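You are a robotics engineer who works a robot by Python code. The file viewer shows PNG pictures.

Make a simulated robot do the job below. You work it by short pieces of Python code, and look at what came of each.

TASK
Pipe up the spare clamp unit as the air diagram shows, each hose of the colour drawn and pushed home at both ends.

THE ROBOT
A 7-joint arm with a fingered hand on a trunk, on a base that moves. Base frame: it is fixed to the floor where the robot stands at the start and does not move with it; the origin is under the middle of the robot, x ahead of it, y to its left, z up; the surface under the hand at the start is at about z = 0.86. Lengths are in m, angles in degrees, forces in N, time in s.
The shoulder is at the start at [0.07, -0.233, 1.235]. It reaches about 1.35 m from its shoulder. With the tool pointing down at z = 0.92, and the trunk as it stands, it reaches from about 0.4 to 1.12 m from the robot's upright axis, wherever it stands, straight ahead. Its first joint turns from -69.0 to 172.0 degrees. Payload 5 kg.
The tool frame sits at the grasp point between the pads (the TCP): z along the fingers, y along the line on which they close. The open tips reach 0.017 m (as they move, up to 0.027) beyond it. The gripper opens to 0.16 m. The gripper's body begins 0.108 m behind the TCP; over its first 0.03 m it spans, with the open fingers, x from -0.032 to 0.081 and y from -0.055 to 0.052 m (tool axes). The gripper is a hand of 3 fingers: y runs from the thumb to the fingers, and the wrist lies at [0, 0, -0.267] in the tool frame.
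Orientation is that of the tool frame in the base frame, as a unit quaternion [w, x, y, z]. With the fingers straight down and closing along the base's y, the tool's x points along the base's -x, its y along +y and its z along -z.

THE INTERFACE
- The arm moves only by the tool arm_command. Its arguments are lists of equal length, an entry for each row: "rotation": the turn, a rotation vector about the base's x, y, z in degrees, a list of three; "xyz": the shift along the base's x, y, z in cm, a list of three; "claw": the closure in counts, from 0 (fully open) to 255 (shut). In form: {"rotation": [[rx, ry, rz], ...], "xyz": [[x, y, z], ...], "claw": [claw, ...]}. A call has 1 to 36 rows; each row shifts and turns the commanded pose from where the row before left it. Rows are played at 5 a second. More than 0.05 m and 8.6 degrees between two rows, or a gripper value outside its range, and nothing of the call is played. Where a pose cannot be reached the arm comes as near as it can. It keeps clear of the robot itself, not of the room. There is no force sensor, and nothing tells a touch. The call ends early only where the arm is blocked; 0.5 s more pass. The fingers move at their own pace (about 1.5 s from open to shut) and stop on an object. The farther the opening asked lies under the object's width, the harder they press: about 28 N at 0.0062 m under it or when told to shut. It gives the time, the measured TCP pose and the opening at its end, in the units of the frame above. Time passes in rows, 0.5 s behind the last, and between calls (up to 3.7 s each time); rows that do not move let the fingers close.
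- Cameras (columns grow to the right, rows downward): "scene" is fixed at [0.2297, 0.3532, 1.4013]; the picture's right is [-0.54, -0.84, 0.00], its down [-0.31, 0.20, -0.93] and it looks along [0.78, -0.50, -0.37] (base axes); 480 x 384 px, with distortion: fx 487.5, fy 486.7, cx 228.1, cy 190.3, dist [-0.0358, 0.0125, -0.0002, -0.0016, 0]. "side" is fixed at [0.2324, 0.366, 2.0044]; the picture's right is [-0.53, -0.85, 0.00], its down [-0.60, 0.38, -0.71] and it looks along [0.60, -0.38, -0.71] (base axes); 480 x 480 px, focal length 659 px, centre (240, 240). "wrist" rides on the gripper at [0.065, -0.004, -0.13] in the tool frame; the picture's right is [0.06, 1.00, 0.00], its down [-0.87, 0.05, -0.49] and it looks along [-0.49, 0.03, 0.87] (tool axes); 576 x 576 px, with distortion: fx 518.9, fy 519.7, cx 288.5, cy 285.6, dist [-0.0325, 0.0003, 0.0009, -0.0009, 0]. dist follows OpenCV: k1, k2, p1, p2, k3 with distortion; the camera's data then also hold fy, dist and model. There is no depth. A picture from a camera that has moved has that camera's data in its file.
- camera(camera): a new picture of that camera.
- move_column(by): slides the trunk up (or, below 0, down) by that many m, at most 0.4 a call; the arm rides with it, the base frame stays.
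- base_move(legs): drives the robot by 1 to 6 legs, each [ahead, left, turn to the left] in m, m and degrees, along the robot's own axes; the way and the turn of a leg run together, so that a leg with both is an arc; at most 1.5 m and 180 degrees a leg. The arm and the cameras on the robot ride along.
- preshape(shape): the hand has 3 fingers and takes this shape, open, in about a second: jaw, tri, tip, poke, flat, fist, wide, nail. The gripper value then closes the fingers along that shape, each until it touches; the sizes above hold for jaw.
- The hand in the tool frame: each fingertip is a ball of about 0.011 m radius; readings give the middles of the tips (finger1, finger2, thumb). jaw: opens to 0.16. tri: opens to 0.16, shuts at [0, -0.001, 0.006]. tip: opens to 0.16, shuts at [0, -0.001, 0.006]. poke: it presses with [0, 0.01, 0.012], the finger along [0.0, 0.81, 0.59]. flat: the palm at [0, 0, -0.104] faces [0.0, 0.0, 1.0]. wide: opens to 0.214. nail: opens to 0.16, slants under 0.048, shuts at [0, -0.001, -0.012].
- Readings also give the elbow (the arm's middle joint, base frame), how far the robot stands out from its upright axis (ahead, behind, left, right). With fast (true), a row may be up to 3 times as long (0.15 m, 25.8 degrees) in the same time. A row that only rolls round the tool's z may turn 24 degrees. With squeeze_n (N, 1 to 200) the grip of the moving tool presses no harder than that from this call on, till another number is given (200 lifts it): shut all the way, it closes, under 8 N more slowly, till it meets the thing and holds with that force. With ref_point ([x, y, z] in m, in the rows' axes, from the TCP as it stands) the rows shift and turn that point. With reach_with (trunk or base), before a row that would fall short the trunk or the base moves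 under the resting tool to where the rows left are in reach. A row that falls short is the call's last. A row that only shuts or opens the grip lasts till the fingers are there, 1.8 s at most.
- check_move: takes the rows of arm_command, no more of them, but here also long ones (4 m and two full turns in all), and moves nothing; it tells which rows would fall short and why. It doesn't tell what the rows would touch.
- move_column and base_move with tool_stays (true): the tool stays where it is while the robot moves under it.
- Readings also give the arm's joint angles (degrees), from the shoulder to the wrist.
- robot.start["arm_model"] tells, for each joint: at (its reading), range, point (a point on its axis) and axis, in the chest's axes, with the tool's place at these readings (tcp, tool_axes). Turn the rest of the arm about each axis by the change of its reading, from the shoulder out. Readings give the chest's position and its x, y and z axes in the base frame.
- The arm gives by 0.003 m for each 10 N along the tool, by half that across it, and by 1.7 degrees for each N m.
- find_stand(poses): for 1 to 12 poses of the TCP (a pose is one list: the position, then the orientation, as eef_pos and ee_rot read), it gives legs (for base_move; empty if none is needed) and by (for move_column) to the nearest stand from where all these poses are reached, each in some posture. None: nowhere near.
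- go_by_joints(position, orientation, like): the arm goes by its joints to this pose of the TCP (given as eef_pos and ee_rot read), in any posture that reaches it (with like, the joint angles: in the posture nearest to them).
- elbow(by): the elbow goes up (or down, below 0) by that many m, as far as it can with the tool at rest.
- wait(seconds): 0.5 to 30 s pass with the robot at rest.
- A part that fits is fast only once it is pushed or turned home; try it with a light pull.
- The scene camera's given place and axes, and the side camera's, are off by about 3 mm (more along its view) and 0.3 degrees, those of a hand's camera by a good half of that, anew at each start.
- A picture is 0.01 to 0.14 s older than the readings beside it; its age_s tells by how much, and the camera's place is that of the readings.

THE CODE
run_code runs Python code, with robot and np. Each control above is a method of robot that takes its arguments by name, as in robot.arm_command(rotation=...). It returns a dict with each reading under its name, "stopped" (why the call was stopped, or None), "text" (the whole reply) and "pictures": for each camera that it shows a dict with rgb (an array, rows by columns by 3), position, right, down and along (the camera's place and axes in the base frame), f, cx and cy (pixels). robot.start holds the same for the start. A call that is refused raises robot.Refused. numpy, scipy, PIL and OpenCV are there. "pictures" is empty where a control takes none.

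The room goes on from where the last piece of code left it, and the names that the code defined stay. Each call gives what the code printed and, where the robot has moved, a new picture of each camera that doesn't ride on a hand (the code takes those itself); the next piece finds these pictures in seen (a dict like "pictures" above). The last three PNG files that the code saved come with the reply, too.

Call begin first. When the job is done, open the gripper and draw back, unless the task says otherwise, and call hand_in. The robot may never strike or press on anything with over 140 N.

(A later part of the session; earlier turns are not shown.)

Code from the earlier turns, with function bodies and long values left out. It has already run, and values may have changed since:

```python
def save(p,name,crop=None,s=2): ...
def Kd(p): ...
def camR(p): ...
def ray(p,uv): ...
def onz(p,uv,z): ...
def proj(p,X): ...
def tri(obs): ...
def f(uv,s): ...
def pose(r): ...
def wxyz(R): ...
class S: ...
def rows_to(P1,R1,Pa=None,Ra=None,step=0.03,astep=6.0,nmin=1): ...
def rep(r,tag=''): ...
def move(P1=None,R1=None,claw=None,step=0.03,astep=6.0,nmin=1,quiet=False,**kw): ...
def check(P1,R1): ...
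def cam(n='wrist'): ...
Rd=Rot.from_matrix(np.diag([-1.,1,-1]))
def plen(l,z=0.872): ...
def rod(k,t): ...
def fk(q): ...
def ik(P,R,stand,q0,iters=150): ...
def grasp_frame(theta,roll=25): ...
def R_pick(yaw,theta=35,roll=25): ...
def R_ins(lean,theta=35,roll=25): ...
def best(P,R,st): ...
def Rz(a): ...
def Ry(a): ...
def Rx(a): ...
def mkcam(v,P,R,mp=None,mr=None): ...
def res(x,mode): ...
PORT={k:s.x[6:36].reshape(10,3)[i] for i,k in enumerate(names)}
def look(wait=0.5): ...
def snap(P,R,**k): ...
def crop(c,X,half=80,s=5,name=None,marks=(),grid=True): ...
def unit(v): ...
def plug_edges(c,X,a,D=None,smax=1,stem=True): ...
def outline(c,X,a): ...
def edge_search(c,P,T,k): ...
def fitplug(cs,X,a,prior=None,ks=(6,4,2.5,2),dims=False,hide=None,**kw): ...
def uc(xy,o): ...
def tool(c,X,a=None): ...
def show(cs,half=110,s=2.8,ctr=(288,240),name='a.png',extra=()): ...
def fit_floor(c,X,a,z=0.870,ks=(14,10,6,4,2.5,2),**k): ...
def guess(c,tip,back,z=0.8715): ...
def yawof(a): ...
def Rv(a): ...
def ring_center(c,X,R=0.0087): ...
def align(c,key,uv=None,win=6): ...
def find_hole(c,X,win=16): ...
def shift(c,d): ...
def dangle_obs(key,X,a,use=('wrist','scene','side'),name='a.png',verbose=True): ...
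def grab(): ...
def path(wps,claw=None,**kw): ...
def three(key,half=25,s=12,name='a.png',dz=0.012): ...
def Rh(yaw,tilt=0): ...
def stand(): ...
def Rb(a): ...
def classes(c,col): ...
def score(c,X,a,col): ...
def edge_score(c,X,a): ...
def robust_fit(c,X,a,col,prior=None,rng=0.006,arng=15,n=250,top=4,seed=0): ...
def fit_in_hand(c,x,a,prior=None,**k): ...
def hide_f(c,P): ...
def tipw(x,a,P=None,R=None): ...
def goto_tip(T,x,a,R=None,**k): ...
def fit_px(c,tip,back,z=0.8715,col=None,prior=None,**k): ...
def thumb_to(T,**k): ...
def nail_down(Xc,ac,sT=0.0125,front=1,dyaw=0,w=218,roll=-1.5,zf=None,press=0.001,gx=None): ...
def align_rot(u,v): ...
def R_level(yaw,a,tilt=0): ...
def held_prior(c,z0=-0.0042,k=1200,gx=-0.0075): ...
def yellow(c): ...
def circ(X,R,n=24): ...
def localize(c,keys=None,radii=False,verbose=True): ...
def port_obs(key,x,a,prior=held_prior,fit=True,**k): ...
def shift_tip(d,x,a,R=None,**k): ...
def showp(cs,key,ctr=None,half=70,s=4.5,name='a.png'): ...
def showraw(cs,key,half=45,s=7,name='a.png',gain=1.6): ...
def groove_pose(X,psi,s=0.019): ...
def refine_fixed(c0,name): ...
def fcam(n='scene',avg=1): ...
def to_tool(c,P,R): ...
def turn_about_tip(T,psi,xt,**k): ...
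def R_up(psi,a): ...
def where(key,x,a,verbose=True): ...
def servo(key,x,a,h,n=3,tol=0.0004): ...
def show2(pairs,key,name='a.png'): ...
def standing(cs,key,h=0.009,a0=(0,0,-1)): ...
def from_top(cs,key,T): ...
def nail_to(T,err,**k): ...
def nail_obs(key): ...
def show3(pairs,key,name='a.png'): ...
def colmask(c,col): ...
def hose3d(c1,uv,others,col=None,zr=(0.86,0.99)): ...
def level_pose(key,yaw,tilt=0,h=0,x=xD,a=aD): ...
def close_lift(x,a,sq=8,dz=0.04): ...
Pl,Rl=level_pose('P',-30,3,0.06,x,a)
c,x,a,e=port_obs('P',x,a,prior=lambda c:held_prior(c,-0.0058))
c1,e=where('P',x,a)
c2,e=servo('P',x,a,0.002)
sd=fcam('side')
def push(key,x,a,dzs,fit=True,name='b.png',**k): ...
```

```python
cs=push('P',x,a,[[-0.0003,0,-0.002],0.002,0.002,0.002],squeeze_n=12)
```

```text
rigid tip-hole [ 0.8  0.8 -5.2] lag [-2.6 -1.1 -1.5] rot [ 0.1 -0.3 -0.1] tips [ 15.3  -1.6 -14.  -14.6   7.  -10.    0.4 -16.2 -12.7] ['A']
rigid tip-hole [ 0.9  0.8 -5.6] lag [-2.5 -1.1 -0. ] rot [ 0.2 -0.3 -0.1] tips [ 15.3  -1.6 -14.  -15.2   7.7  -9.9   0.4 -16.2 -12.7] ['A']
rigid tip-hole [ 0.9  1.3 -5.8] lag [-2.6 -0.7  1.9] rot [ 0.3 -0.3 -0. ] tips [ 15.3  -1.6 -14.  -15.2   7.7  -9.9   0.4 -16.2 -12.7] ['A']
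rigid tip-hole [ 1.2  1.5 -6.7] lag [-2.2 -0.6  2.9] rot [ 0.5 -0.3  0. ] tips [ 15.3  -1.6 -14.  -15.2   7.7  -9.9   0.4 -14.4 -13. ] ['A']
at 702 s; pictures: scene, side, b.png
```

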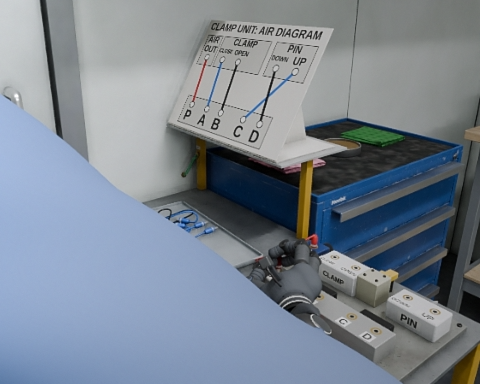

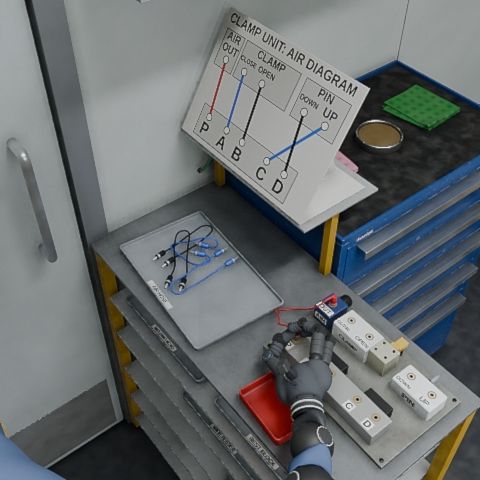

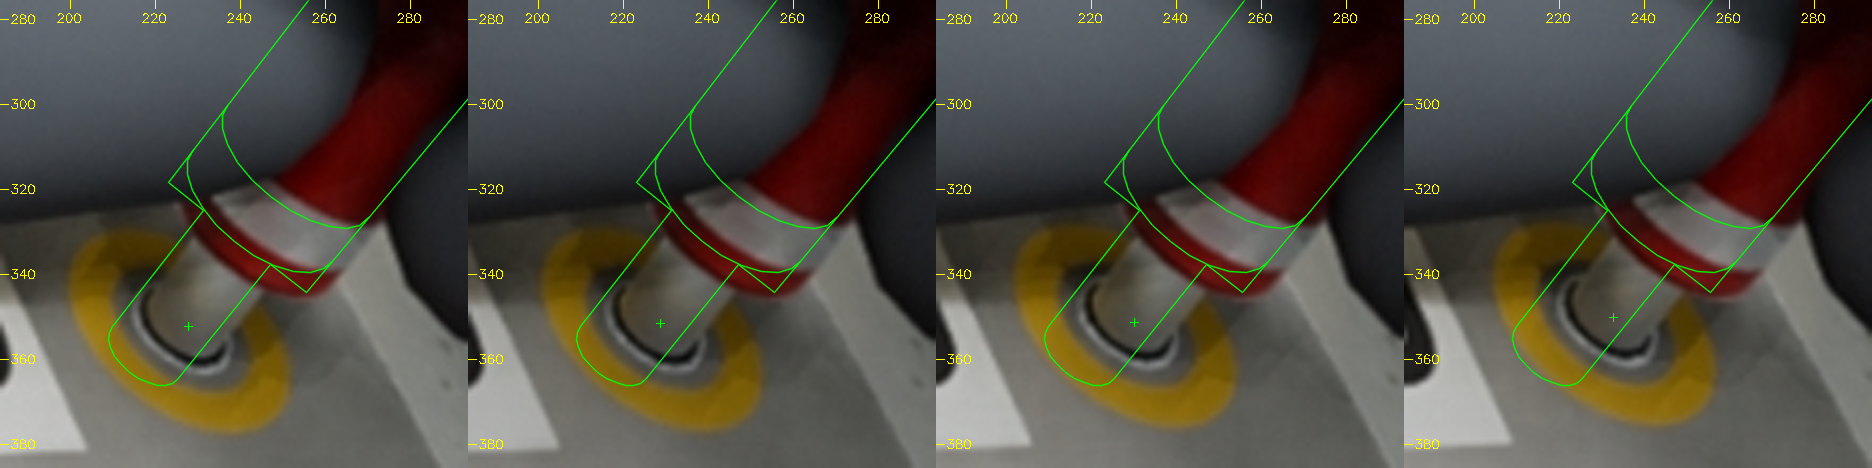

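```python
cs=push('P',x,a,[-0.004,-0.002,-0.001],squeeze_n=8)
```

```text
rigid tip-hole [ 0.7  1.6 -5.9] lag [-2.7 -0.5 -0.3] rot [ 0.5 -0.3 -0. ] tips [ 14.9  -0.3 -14.1 -15.2   7.7  -9.9  -0.2 -16.4 -13.7] ['A']
rigid tip-hole [ 0.5  1.5 -5.5] lag [-3.  -0.5 -1.9] rot [ 0.4 -0.3 -0.1] tips [ 14.9  -0.3 -14.1 -15.2   7.7  -9.9  -0.2 -16.2 -12.6] ['A']
rigid tip-hole [ 0.3  1.8 -5.2] lag [-3.1 -0.1 -2.6] rot [ 0.2 -0.3 -0.1] tips [ 14.9  -0.3 -14.1 -15.2   7.7  -9.9  -0.2 -16.2 -12.6] ['A']
at 705 s; pictures: scene, side, b.png
```

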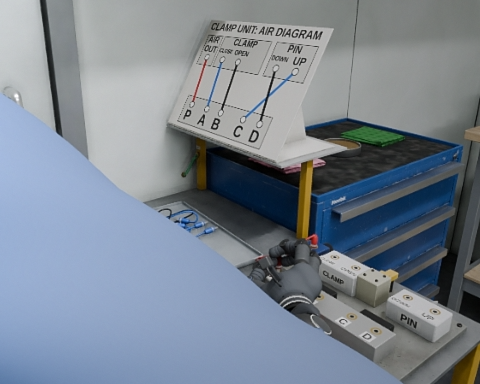

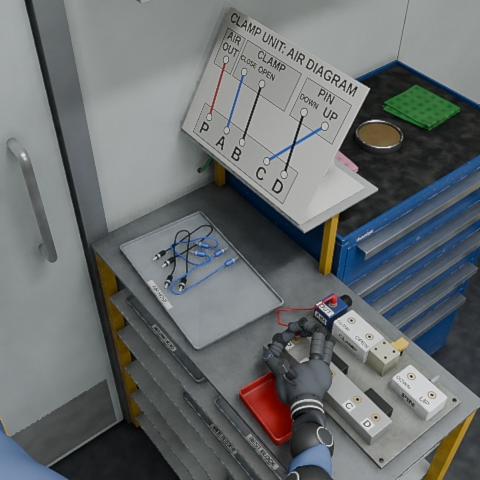

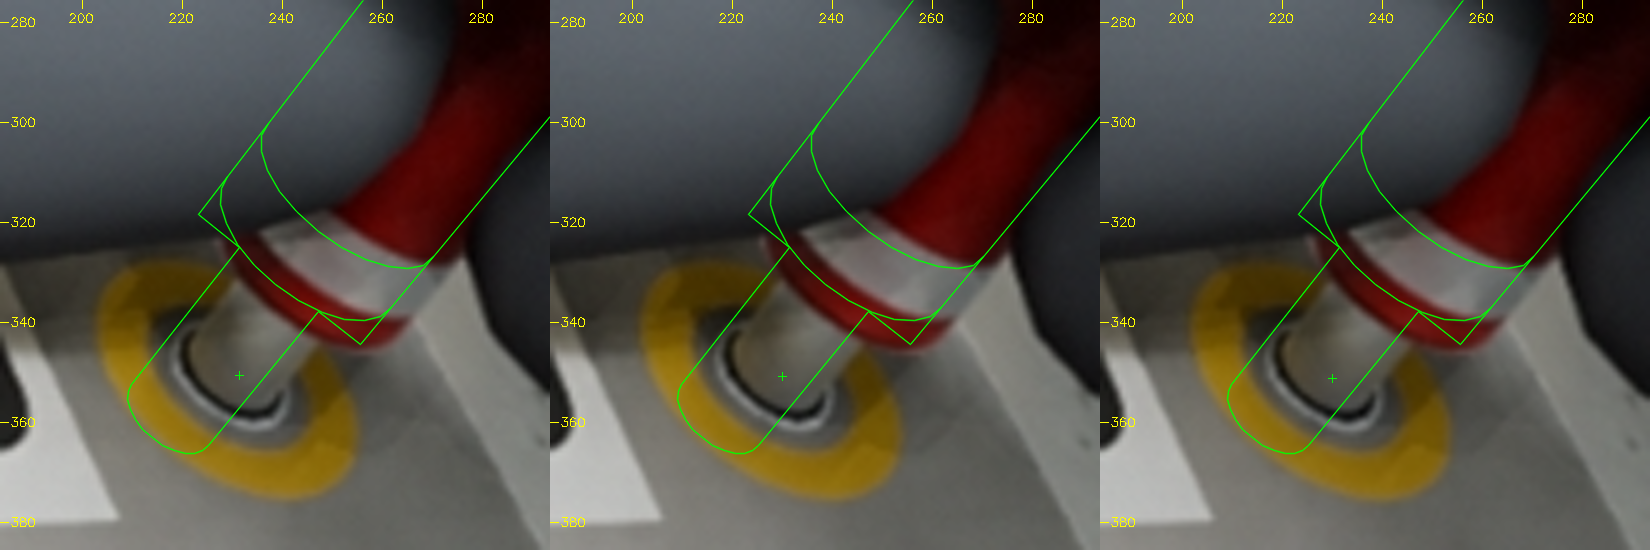

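```python
def release(key,x,a,name='b.png',w2=197):
    cs=[]
    def ob():
        c=look(1.2); c['ft']=(x,a); c=localize(c,verbose=False); cs.append(c); print(np.round(c['tips'].ravel()*1e3,1))
    move(claw=232,quiet=True); ob()
    move(S.P+[0,0,0.002],claw=w2,quiet=True); ob()
    save(np.hstack([crop(v,PORT[key]+[0,0,0.015],90,4,marks=[PORT[key],PORT[key]+[0,0,0.034]]) for v in cs]),name,s=1); return cs
cs=release('P',x,a)
```

```text
[ 15.6  17.3 -10.7 -15.3  18.4 -12.3  -0.8 -19.3 -13.2]
[ 14.8  28.  -10.6 -14.6  28.5 -12.3  -0.2 -29.  -13.9]
at 710 s; pictures: scene, side, b.png
```

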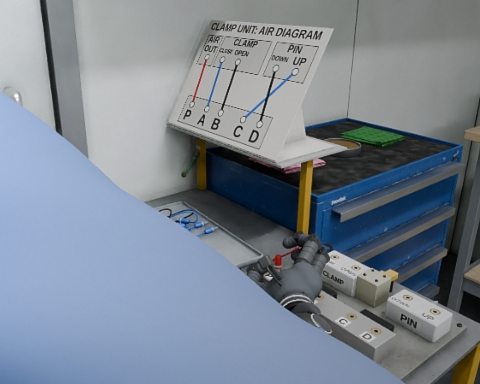

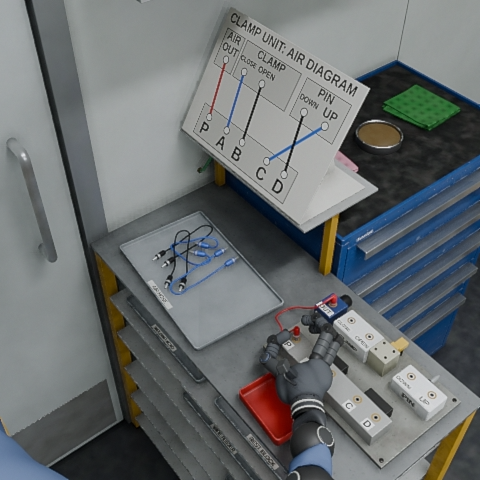

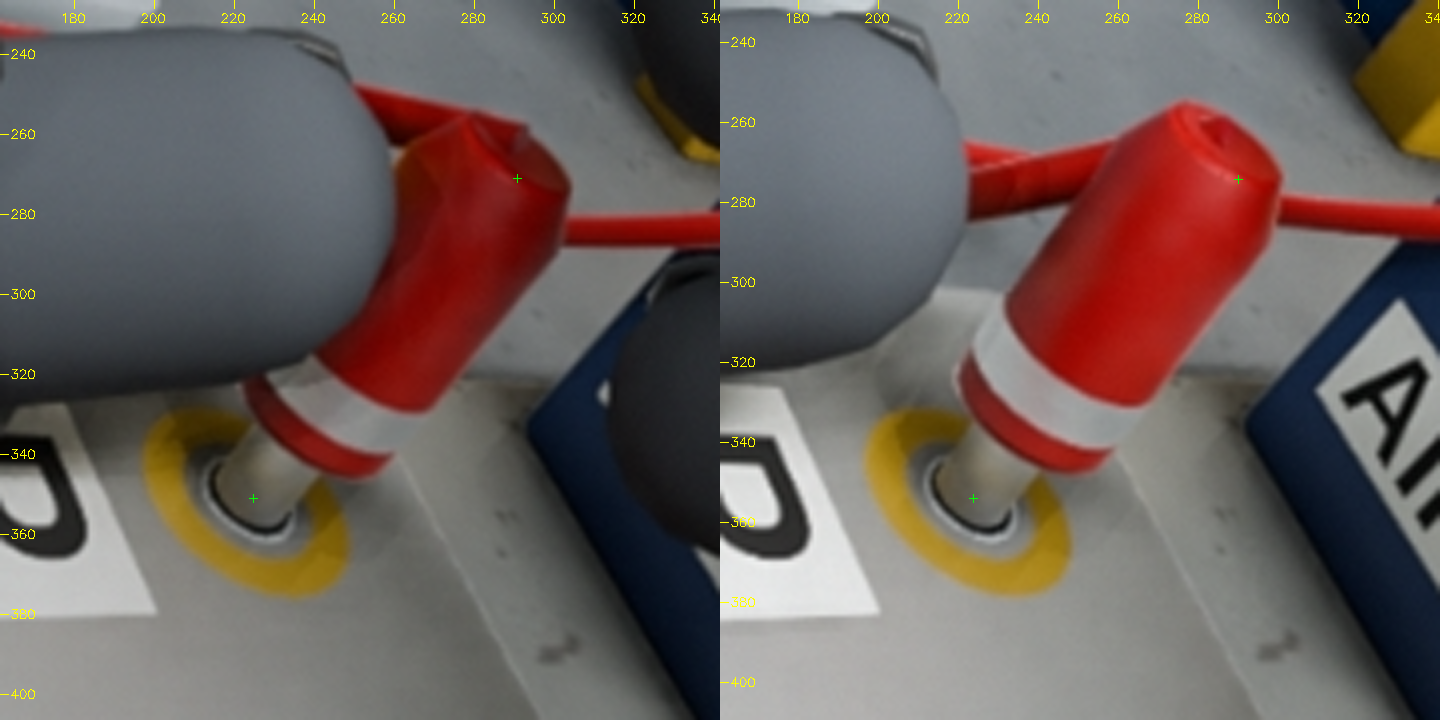

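```python
def stand_fit(c,key,gap=0.007,a0=(0,0,-1),**k):
    H=PORT[key]
    def pr(X,a):
        q=X+a*((H[2]-X[2])/a[2])-H; return [q[0]*2500,q[1]*2500]
    a0=unit(a0); X,A=robust_fit(c,H-a0*gap,a0,S.col,prior=pr,rng=k.pop('rng',0.002),arng=k.pop('arng',8),**k)
    T=X-0.026*A; print(key,'gap mm',round((X[2]-H[2])*1e3,1),'top rel',np.round((T-H)*1e3,1),'lean',round(np.degrees(np.arccos(-A[2])),1),'score',round(robust_fit.s,2)); return X,A,T
X,A,T=stand_fit(cs[1],'P')
back=-S.R.apply([0,0,1]); back[2]=0
move(S.P+back*0.008+[0,0,0.004],step=0.004,quiet=True)
move(S.P+back*0.004+[0,0,0.03],step=0.008,quiet=True)
move(S.P,Rh(-30,3),quiet=True)
c=localize(look()); X,A,T=stand_fit(c,'P',X[2]-PORT['P'][2],A)
sc=fcam('scene'); sd=fcam('side'); sc['fit']=sd['fit']=(X,A)
save(np.hstack([crop(v,PORT['P']+[0,0,0.015],h,s,marks=outline(v,*v['fit'])) for v,h,s in ((cs[1],80,3),(c,80,3),(sc,20,12),(sd,20,12))]),'b.png',s=1)
```

```text
P gap mm 9.8 top rel [ 0.5  2.6 35.7] lean 3.7 score 5.16
localize ['A', 'CLOSE', 'P'] d mm [-2.4 -0.7 -1.4] rot [ 0.   -0.   -0.11] res 0.03 
P gap mm 11.4 top rel [-1.9  2.6 37.3] lean 4.8 score 4.78
at 714 s; pictures: scene, side, b.png
```

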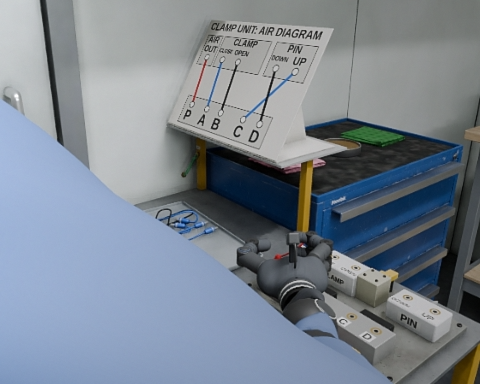

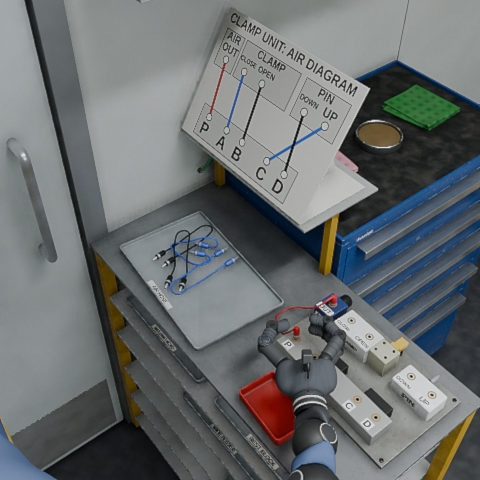

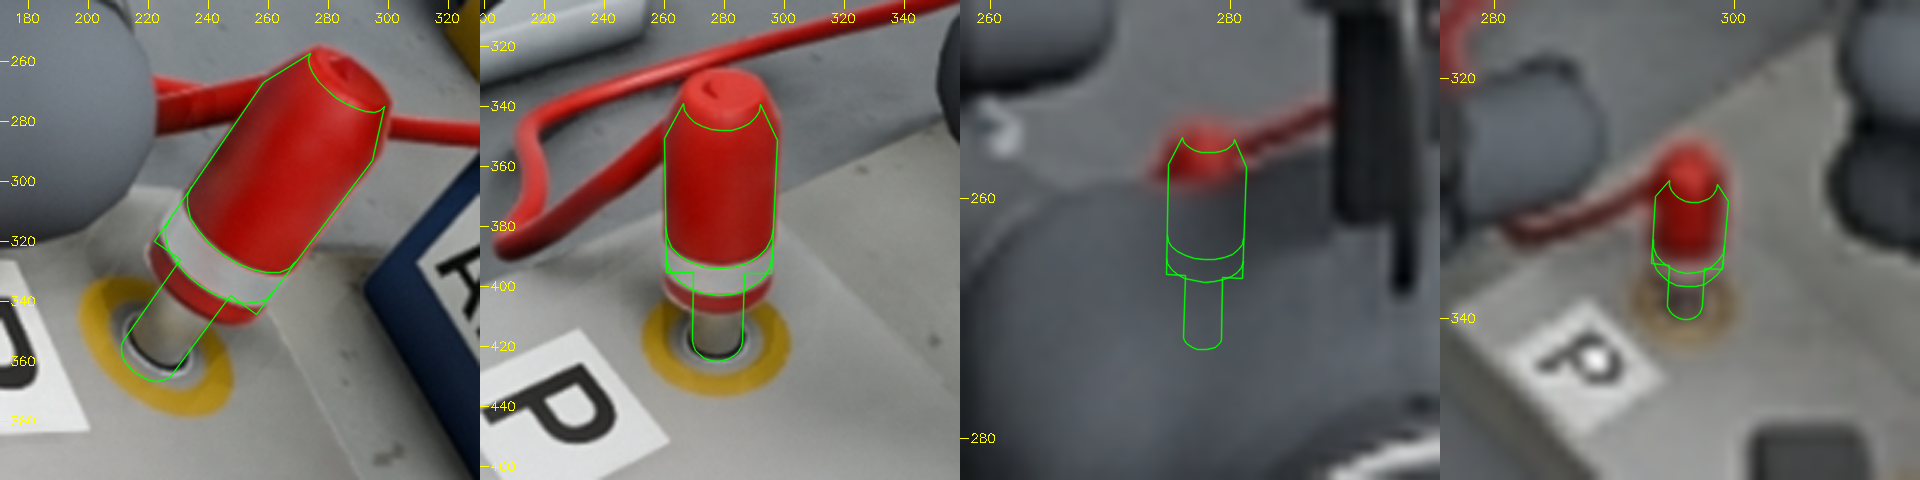

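```python
FP=np.array([-0.015-0.011,0.033,-0.013])   # underside of finger2's last link, claw 197
def fobs(key,F=None):
    F=FP if F is None else F
    c=localize(look(),verbose=False); n=c['P']+c['R'].apply(F)
    print('pad rel port',np.round((n-PORT[key])*1e3,1),'lag',np.round((c['P']-S.P)*1e3,1),'f2',np.round(c['tips'][1]*1e3,1),c.get('used')); return c
def f_to(key,rel,err,F=None,**k):
    F=FP if F is None else F
    move(PORT[key]+np.array(rel)*1e-3-S.R.apply(F)-err,quiet=True,**k)
def fshow(cs,key,name='b.png',half=70):
    save(np.hstack([crop(v,PORT[key]+[0,0,0.016],half,min(4,13.5/len(cs)*70/half),marks=[PORT[key],PORT[key]+[0,0,0.026]]) for v in cs]),name,s=1)
err=c['P']-S.P
f_to('P',[-0.5,2.3,48],err,step=0.008); c1=fobs('P'); err=c1['P']-S.P
f_to('P',[-0.5,2.3,39],err,step=0.004); c2=fobs('P')
f_to('P',[-0.3,1.8,35],err,step=0.002); c3=fobs('P')
fshow([c1,c2,c3],'P')
```

```text
pad rel port [-0.   1.7 50.2] lag [-3.2 -1.9 -1.8] f2 [-14.6  28.5 -12.3] ['P']
pad rel port [-1.1  2.9 39.4] lag [-3.8 -1.3 -1.4] f2 [-14.6  28.5 -12.3] ['P']
pad rel port [-0.9  2.2 35.4] lag [-3.9 -1.5 -1.4] f2 [-14.6  28.5 -12.3] ['P']
at 719 s; pictures: scene, side, b.png
```

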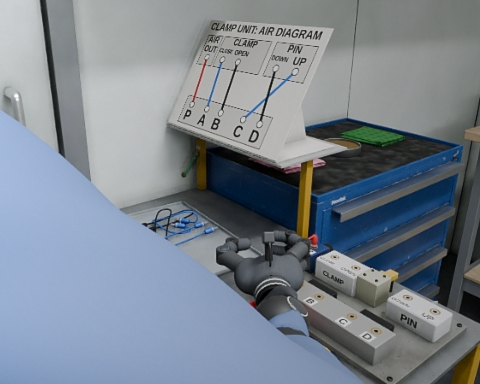

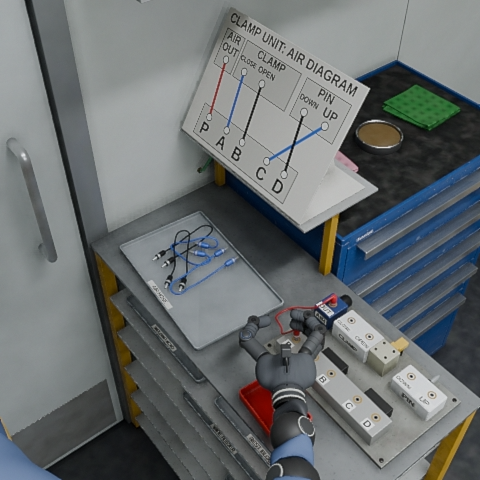

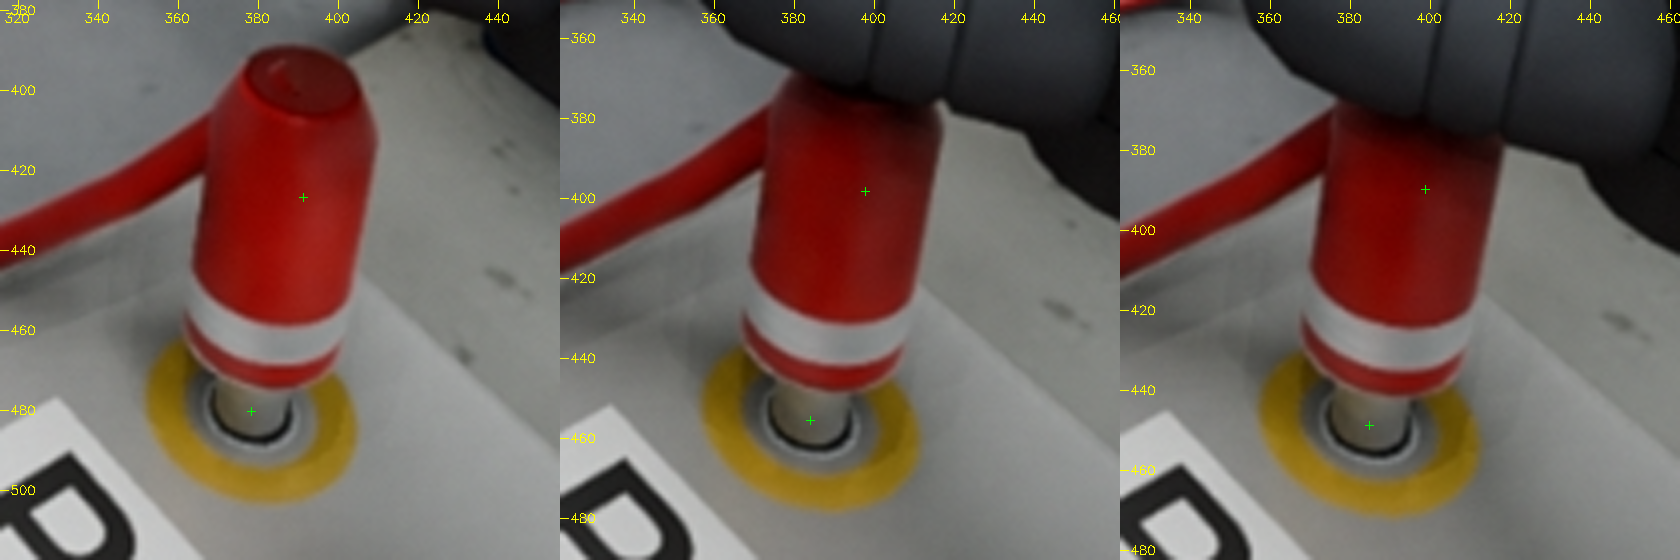

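```python
err=c3['P']-S.P; cs=[]
for rel in ([-0.5,1.3,32],[-0.2,0.6,29.5],[0,0.2,27],[0,0,25]):
    f_to('P',rel,err,step=0.002); cs.append(fobs('P'))
fshow(cs,'P')
```

```text
pad rel port [-0.6  0.8 33.6] lag [-3.9 -2.   0.1] f2 [-14.6  28.5 -12.3] ['P']
pad rel port [-0.9  0.8 31.4] lag [-4.5 -1.3  0.4] f2 [-15.   28.2 -12.5] ['P']
pad rel port [-0.8 -0.9 29.9] lag [-4.6 -2.4  1.3] f2 [-15.   28.2 -12.5] ['P']
pad rel port [ 0.  -0.8 29.4] lag [-3.7 -2.1  2.7] f2 [-15.2  28.8 -11.4] ['P']
at 723 s; pictures: scene, side, b.png
```

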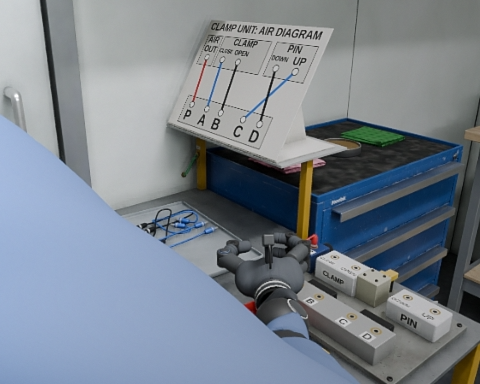

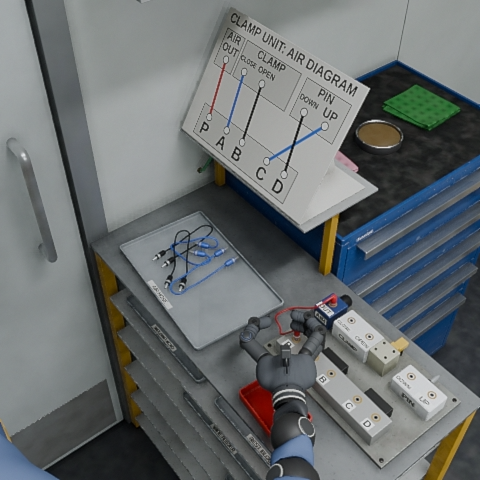

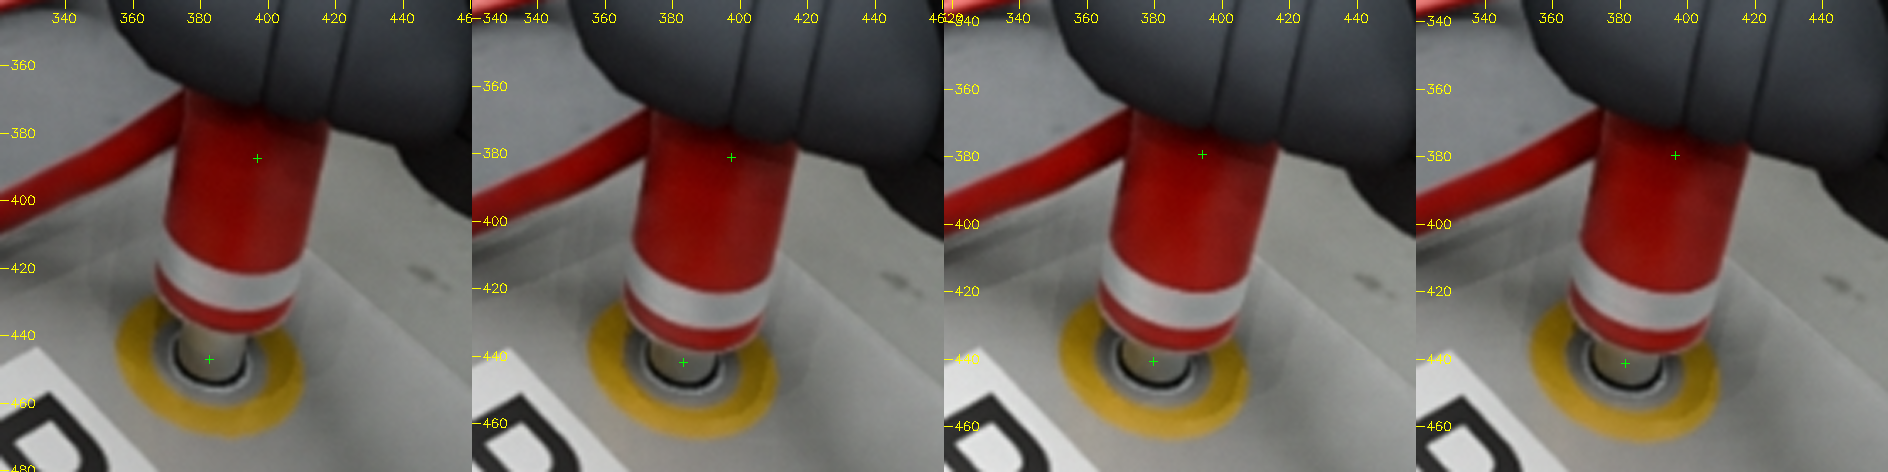

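```python
for v in [c1,c2,c3]+cs:
    print(np.round((v['P']-v['Pc'])*1e3,1), np.round(np.degrees((v['R']*v['Rc'].inv()).as_rotvec()),2))
r=robot.wait(seconds=0.5); P_,R_=pose(r); print('read-cmd',np.round((P_-S.P)*1e3,1),np.round(np.degrees((R_*S.R.inv()).as_rotvec()),2)); print(r['text'])
c=localize(look()); X,A,T=stand_fit(c,'P',0.007)
sc=fcam('scene'); sd=fcam('side'); sc['fit']=sd['fit']=(X,A)
save(np.hstack([crop(c,(288,288),288,1.5),crop(c,PORT['P']+[0,0,0.012],54,8,marks=outline(c,X,A))]),'b.png',s=1)
```

```text
[-3.2 -1.9 -1.8] [-0.09 -0.2  -0.16]
[-3.8 -1.3 -1.4] [-0.09 -0.14 -0.09]
[-3.9 -1.5 -1.4] [-0.13 -0.19 -0.09]
[-3.9 -2.   0.1] [-0.21 -0.08 -0.13]
[-4.5 -1.3  0.4] [-0.32 -0.05 -0.14]
[-4.6 -2.4  1.3] [-0.45  0.01 -0.11]
[-3.7 -2.1  2.7] [-0.56  0.1  -0.13]
read-cmd [-1.1 -0.2  3.6] [-0.69  0.12 -0.08]
time: 723.6
eef_pos: [0.8833, -0.1377, 0.9628]
ee_rot: [0.183, 0.7, -0.184, 0.665]
gripper_width: 0.0361
shape: nail
fingertips: [[0.0148, 0.028, -0.0106], [-0.0152, 0.0288, -0.0114], [-0.0003, -0.0296, -0.0133]]
joint angles: [40.4, 55.7, -85.2, 111.2, 20.0, 6.2, 141.0]
elbow: [0.2389, 0.222, 1.1738]
trunk travel left (down, up): [-0.826, 0.114]
robot x, y, heading: [0.8793, 0.5819, -84.7]
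stands out: [0.762, 0.28, 0.28, 0.768]
chest position: [0.8759, 0.5779, 1.4349]
chest axes: [[0.0921, -0.9957, -0.0021], [0.9957, 0.0921, 0.0046], [-0.0044, -0.0025, 1.0]]
localize ['P'] d mm [-2.5 -1.6  0.1] rot [-0.03  0.03 -0.04] res 0.0 
P gap mm 9.0 top rel [-1.3  1.8 34.9] lean 3.3 score 4.97
at 724 s; pictures: scene, side, b.png
```

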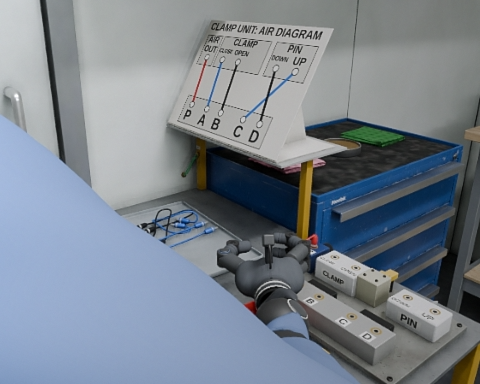

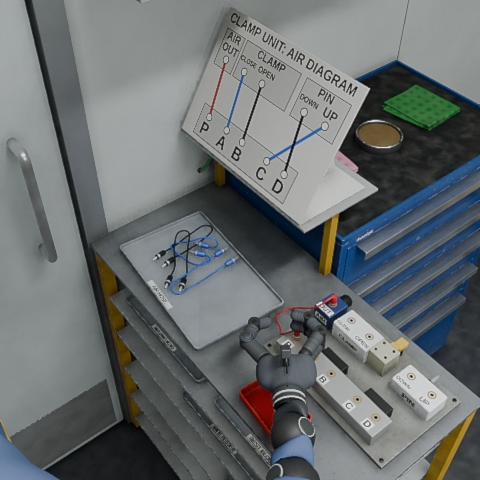

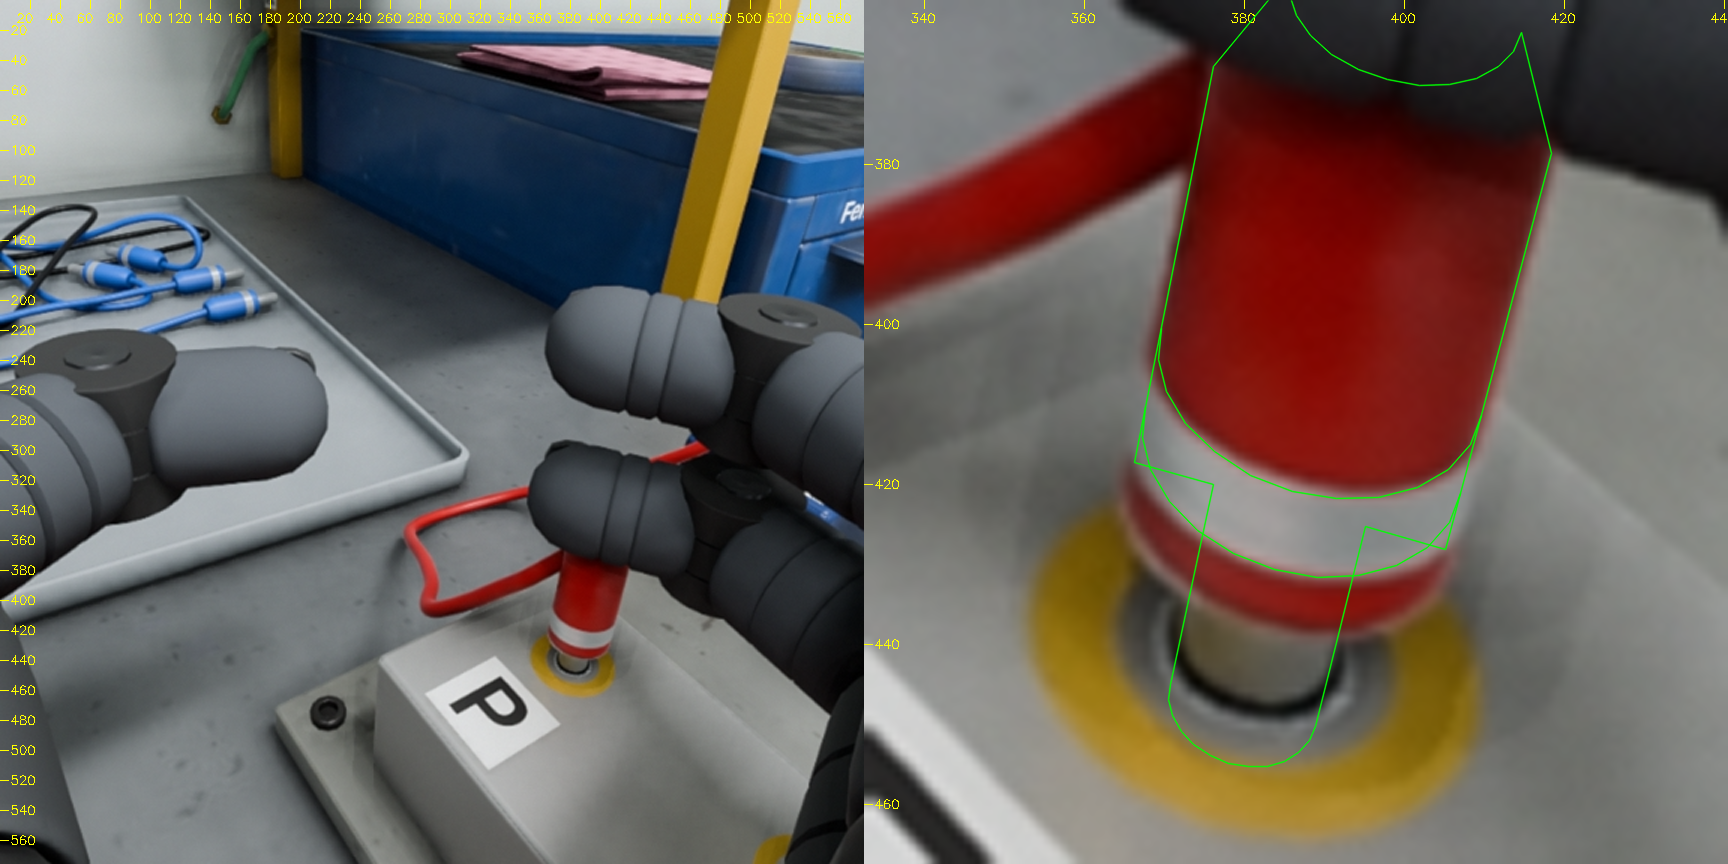

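```python
def twist(c): return np.degrees((c['R']*c['Rc'].inv()).as_rotvec())@c['Rc'].apply([0,0,1])
tw0=np.mean([twist(v) for v in (c1,c2,c3)]); cs=[]
for i in range(4):
    move(S.P+[0,0,-0.002],quiet=True); cs.append(fobs('P')); F=abs(twist(cs[-1])-tw0)/1.7/0.033; print('   F',round(F,1))
    if F>28: break
fshow(cs,'P')
```

```text
pad rel port [ 0.8 -1.6 27.8] lag [-2.9 -2.9  3. ] f2 [-15.2  28.8 -11.4] ['P']
   F 12.0
pad rel port [ 0.8 -1.8 27.4] lag [-2.8 -3.   4.6] f2 [-14.9  28.8 -11.9] ['P']
   F 15.6
pad rel port [ 1.4 -2.2 26.9] lag [-2.2 -3.4  5.9] f2 [-14.9  28.8 -11.9] ['P']
   F 17.3
pad rel port [-0.3 -1.6 22.2] lag [-3.9 -3.   3.4] f2 [-13.8  28.3 -11.2] ['P']
   F 12.8
at 728 s; pictures: scene, side, b.png
```

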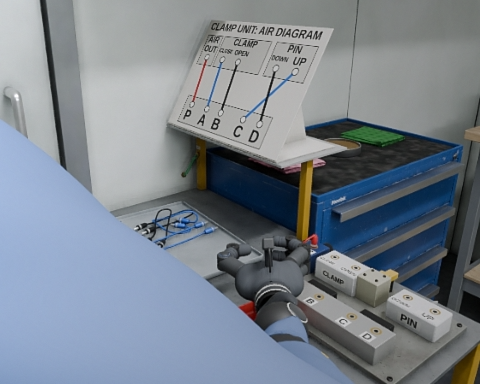

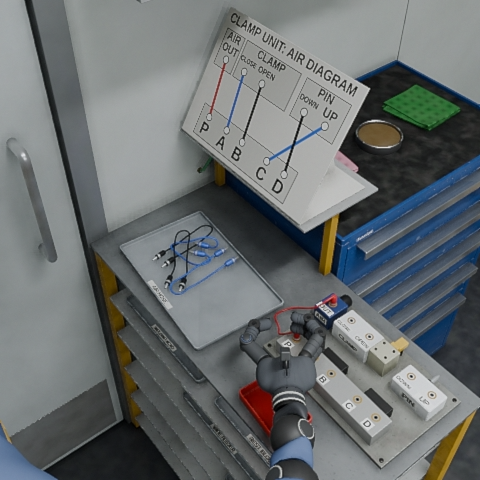

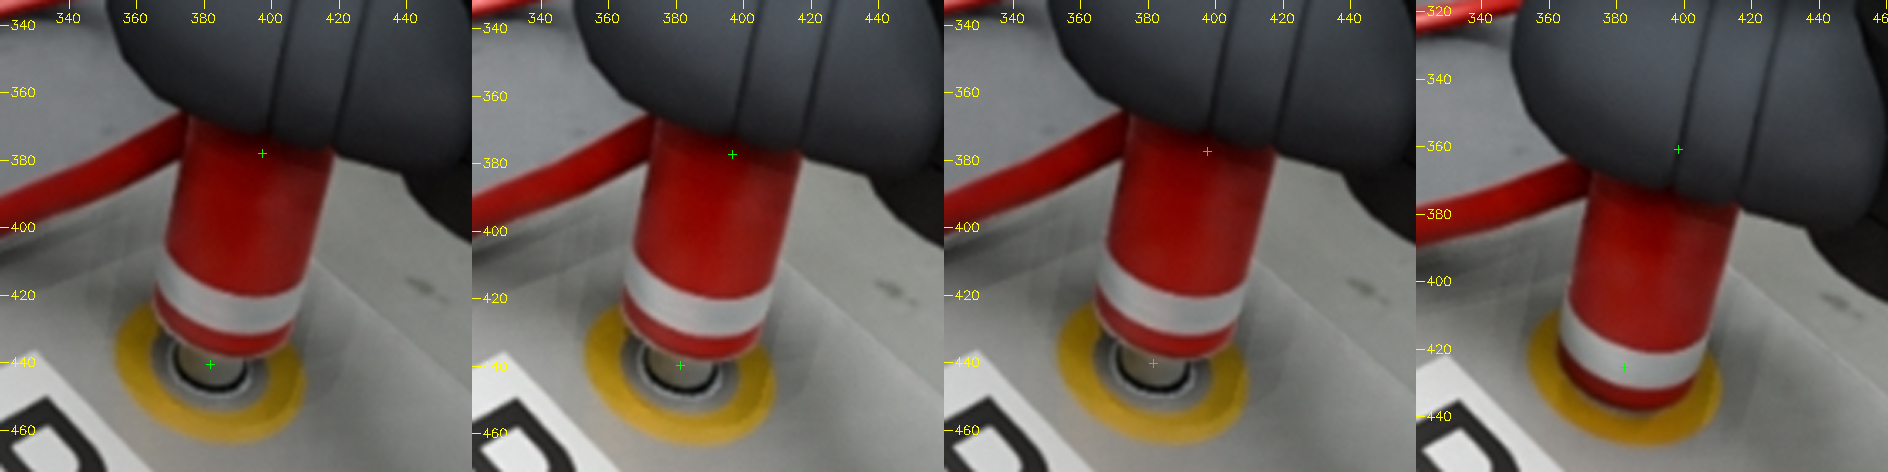

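```python
move(S.P+[0,0,-0.003],quiet=True); c1=fobs('P'); print('F',abs(twist(c1)-tw0)/1.7/0.033)
move(S.P+[0,0,0.035],step=0.006,quiet=True); c2=fobs('P')
R=Rh(-30,3); c3=localize(snap(PORT['P']+[0,0,0.05]-R.apply([0,0,0.03]),R,step=0.01,quiet=True))
X,A,T=stand_fit(c3,'P',0.001)
save(np.hstack([crop(v,PORT['P']+[0,0,0.012],60,4.5,marks=[PORT['P'],PORT['P']+[0,0,0.026]]) for v in (c1,c2,c3)]),'b.png',s=1)
```

```text
pad rel port [-0.  -2.  21.2] lag [-3.6 -3.3  5.4] f2 [-13.8  28.3 -11.2] ['P']
F 15.62688911580882
pad rel port [-0.   0.3 49.1] lag [-3.9 -1.2 -1.3] f2 [-14.1  29.2 -11.9] ['P']
localize ['A', 'B', 'P'] d mm [-1.6 -0.4 -1.8] rot [ 0.02 -0.01 -0.2 ] res 0.02 
P gap mm 0.2 top rel [-0.8  0.3 26.2] lean 1.6 score 5.03
at 734 s; pictures: scene, side, b.png
```

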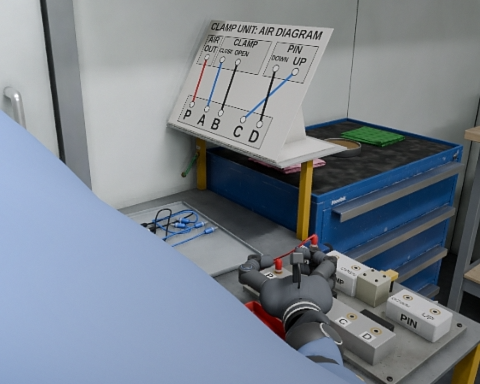

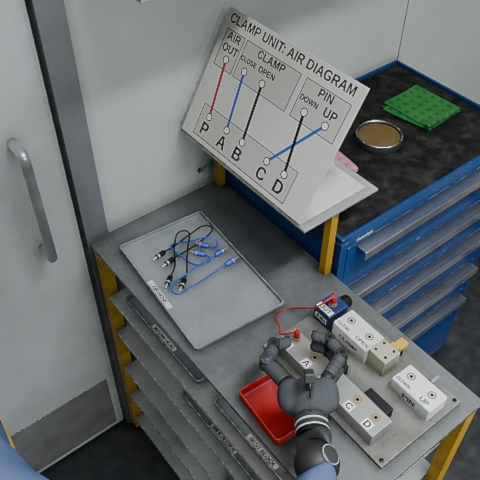

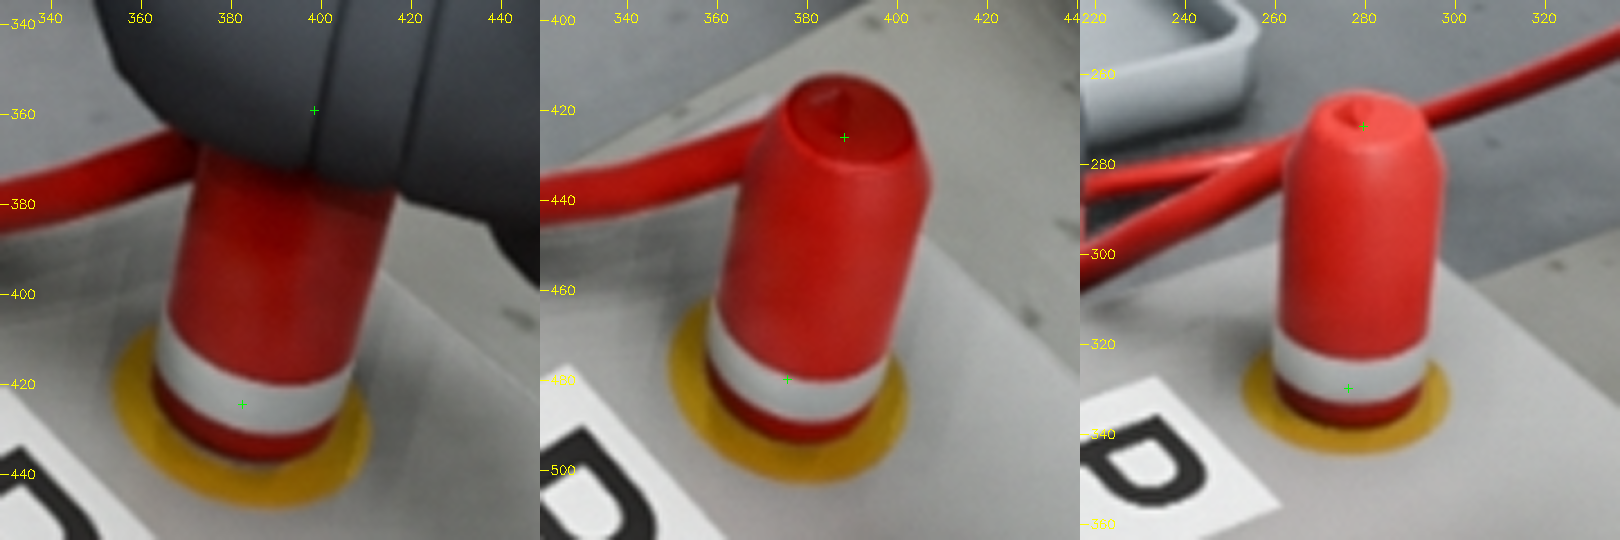

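```python
move(S.P+[0,0,0.07],step=0.02,quiet=True)
move([0.93,-0.10,1.04],Rz(-80)*Rd,step=0.02,astep=6,claw=120,quiet=True)
move([1.12,-0.11,1.0],Rz(-80)*Rd,quiet=True)
c=snap([1.16,-0.15,0.95],Rz(-90)*Rd)
crop(c,(288,288),288,2,'b.png')
```

```text
t 743.6 P [ 1.1581 -0.151   0.9473] err mm [-1.9 -1.  -2.7] rot err [ 0.2  0.2 -0. ] w 0.0846 stop None q [93.5, -2.6, -111.9, 79.2, -69.1, 7.5, 87.8]
at 744 s; pictures: scene, side, b.png
```

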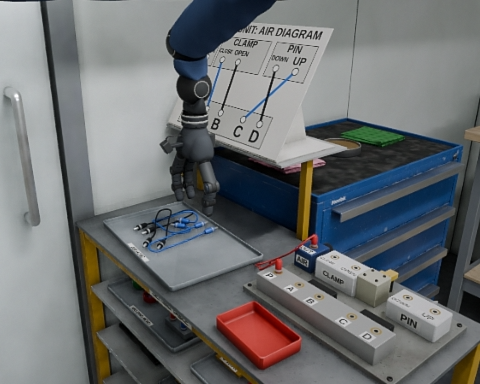

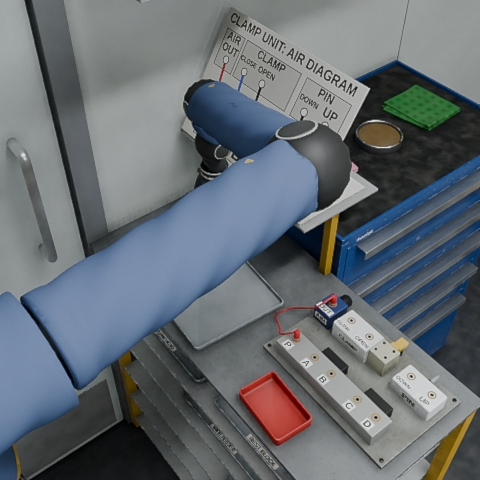

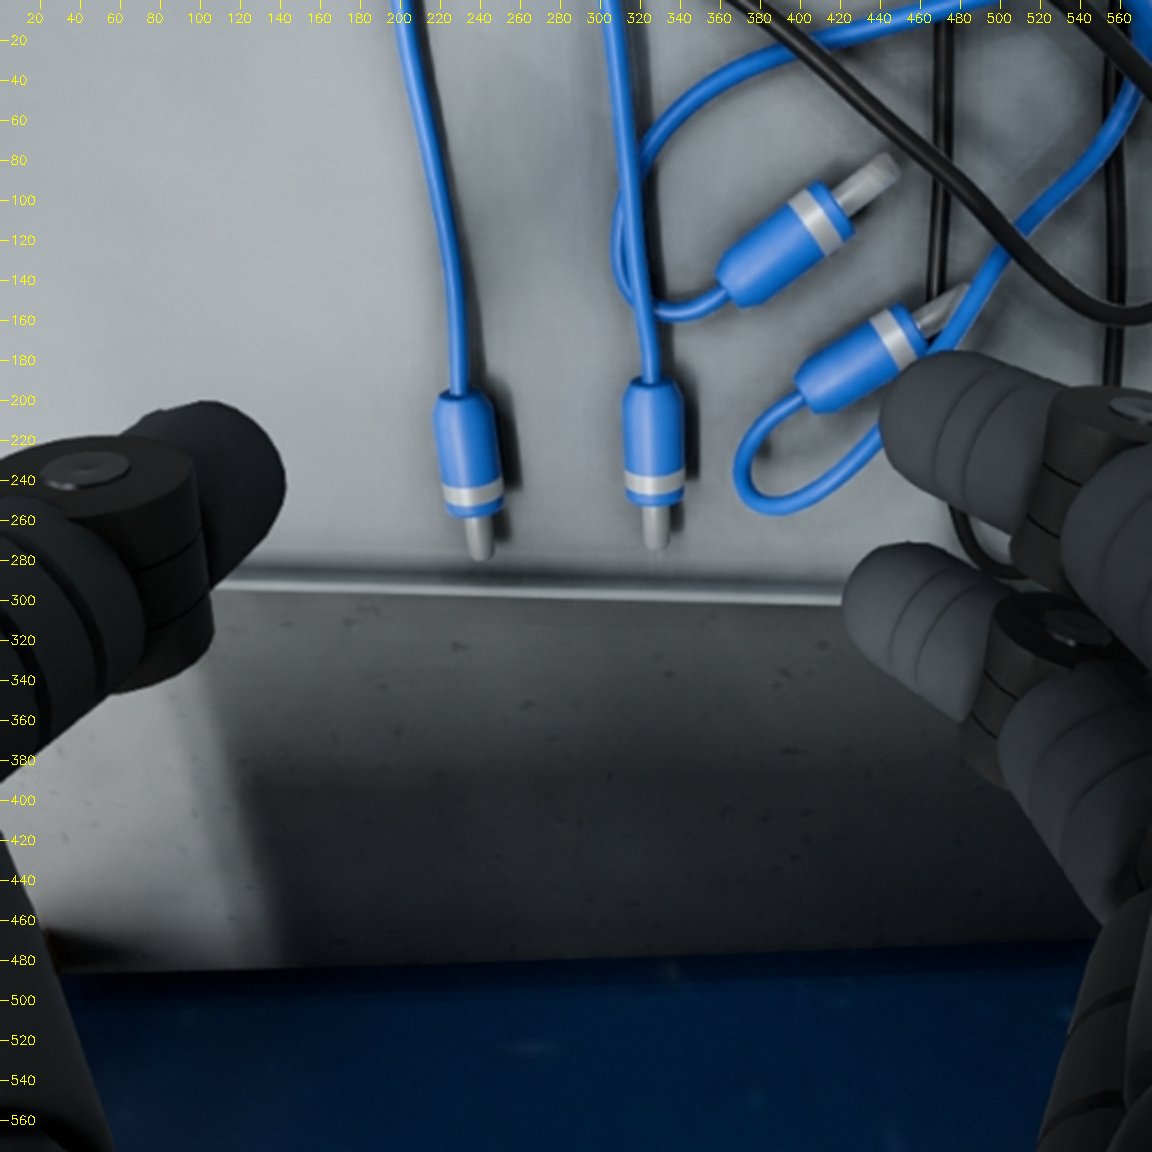

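```python
S.col='blue'
flat=lambda X,a:[(X[2]-0.8715)*500,a[2]*10]
X1,a1=fit_px(c,(241,280),(229,196),prior=flat); X2,a2=fit_px(c,(329,275),(326,190),prior=flat)
r=robot.preshape(shape='jaw'); S.claw=0; r=robot.wait(seconds=1.0); TH=np.array(r['fingertips'][2]); print(TH)
def thumb_to(T,R,**k): return move(np.array(T)-R.apply(TH),R,**k)
Rp=Rz(-90)*Rd*Rx(-12)
print('finger height over thumb',Rp.apply([0,0.183,0]))
M=(X1-0.015*a1+X2-0.015*a2)/2; print(M)
```

```text
plug [ 1.1386 -0.1839  0.8748] [ 0.1238 -0.9904 -0.0614] yaw -82.9 score 5.34
plug [ 1.1771 -0.1782  0.876 ] [ 0.1282 -0.9881 -0.0846] yaw -82.6 score 5.31
[-0.0003 -0.093   0.0046]
finger height over thumb [0.179 0.    0.038]
[ 1.156  -0.1662  0.8765]
at 746 s; pictures: scene, side
```

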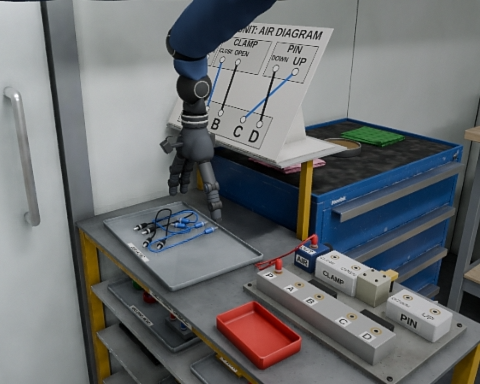

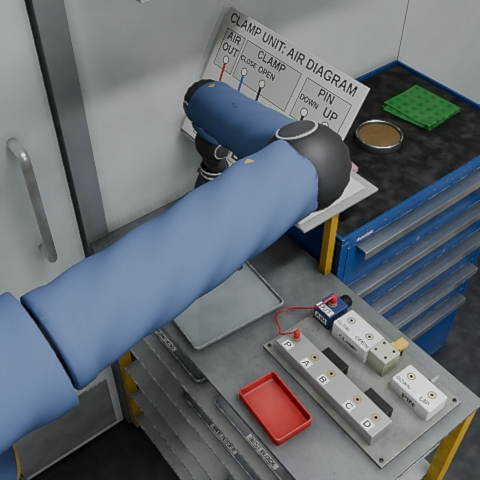

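```python
Rp=Rx(-8)*Rz(-90)*Rd*Rx(-12); print(Rp.apply([0,0,-0.2]))
M=np.array([1.156,-0.168,0.8795])
thumb_to(M+[0,0,0.06],Rp,quiet=True); thumb_to(M+[0,0,0.02],Rp,step=0.015,quiet=True); c0=look()
thumb_to(M,Rp,step=0.006,quiet=True); c1=look()
thumb_to(M+[-0.03,0.001,0],Rp,step=0.005,quiet=True); c2=look()
save(np.hstack([crop(v,(130,240),130,2.4) for v in (c0,c1,c2)]),'b.png',s=1)
```

```text
[-0.0416  0.0272  0.1937]
at 752 s; pictures: scene, side, b.png
```

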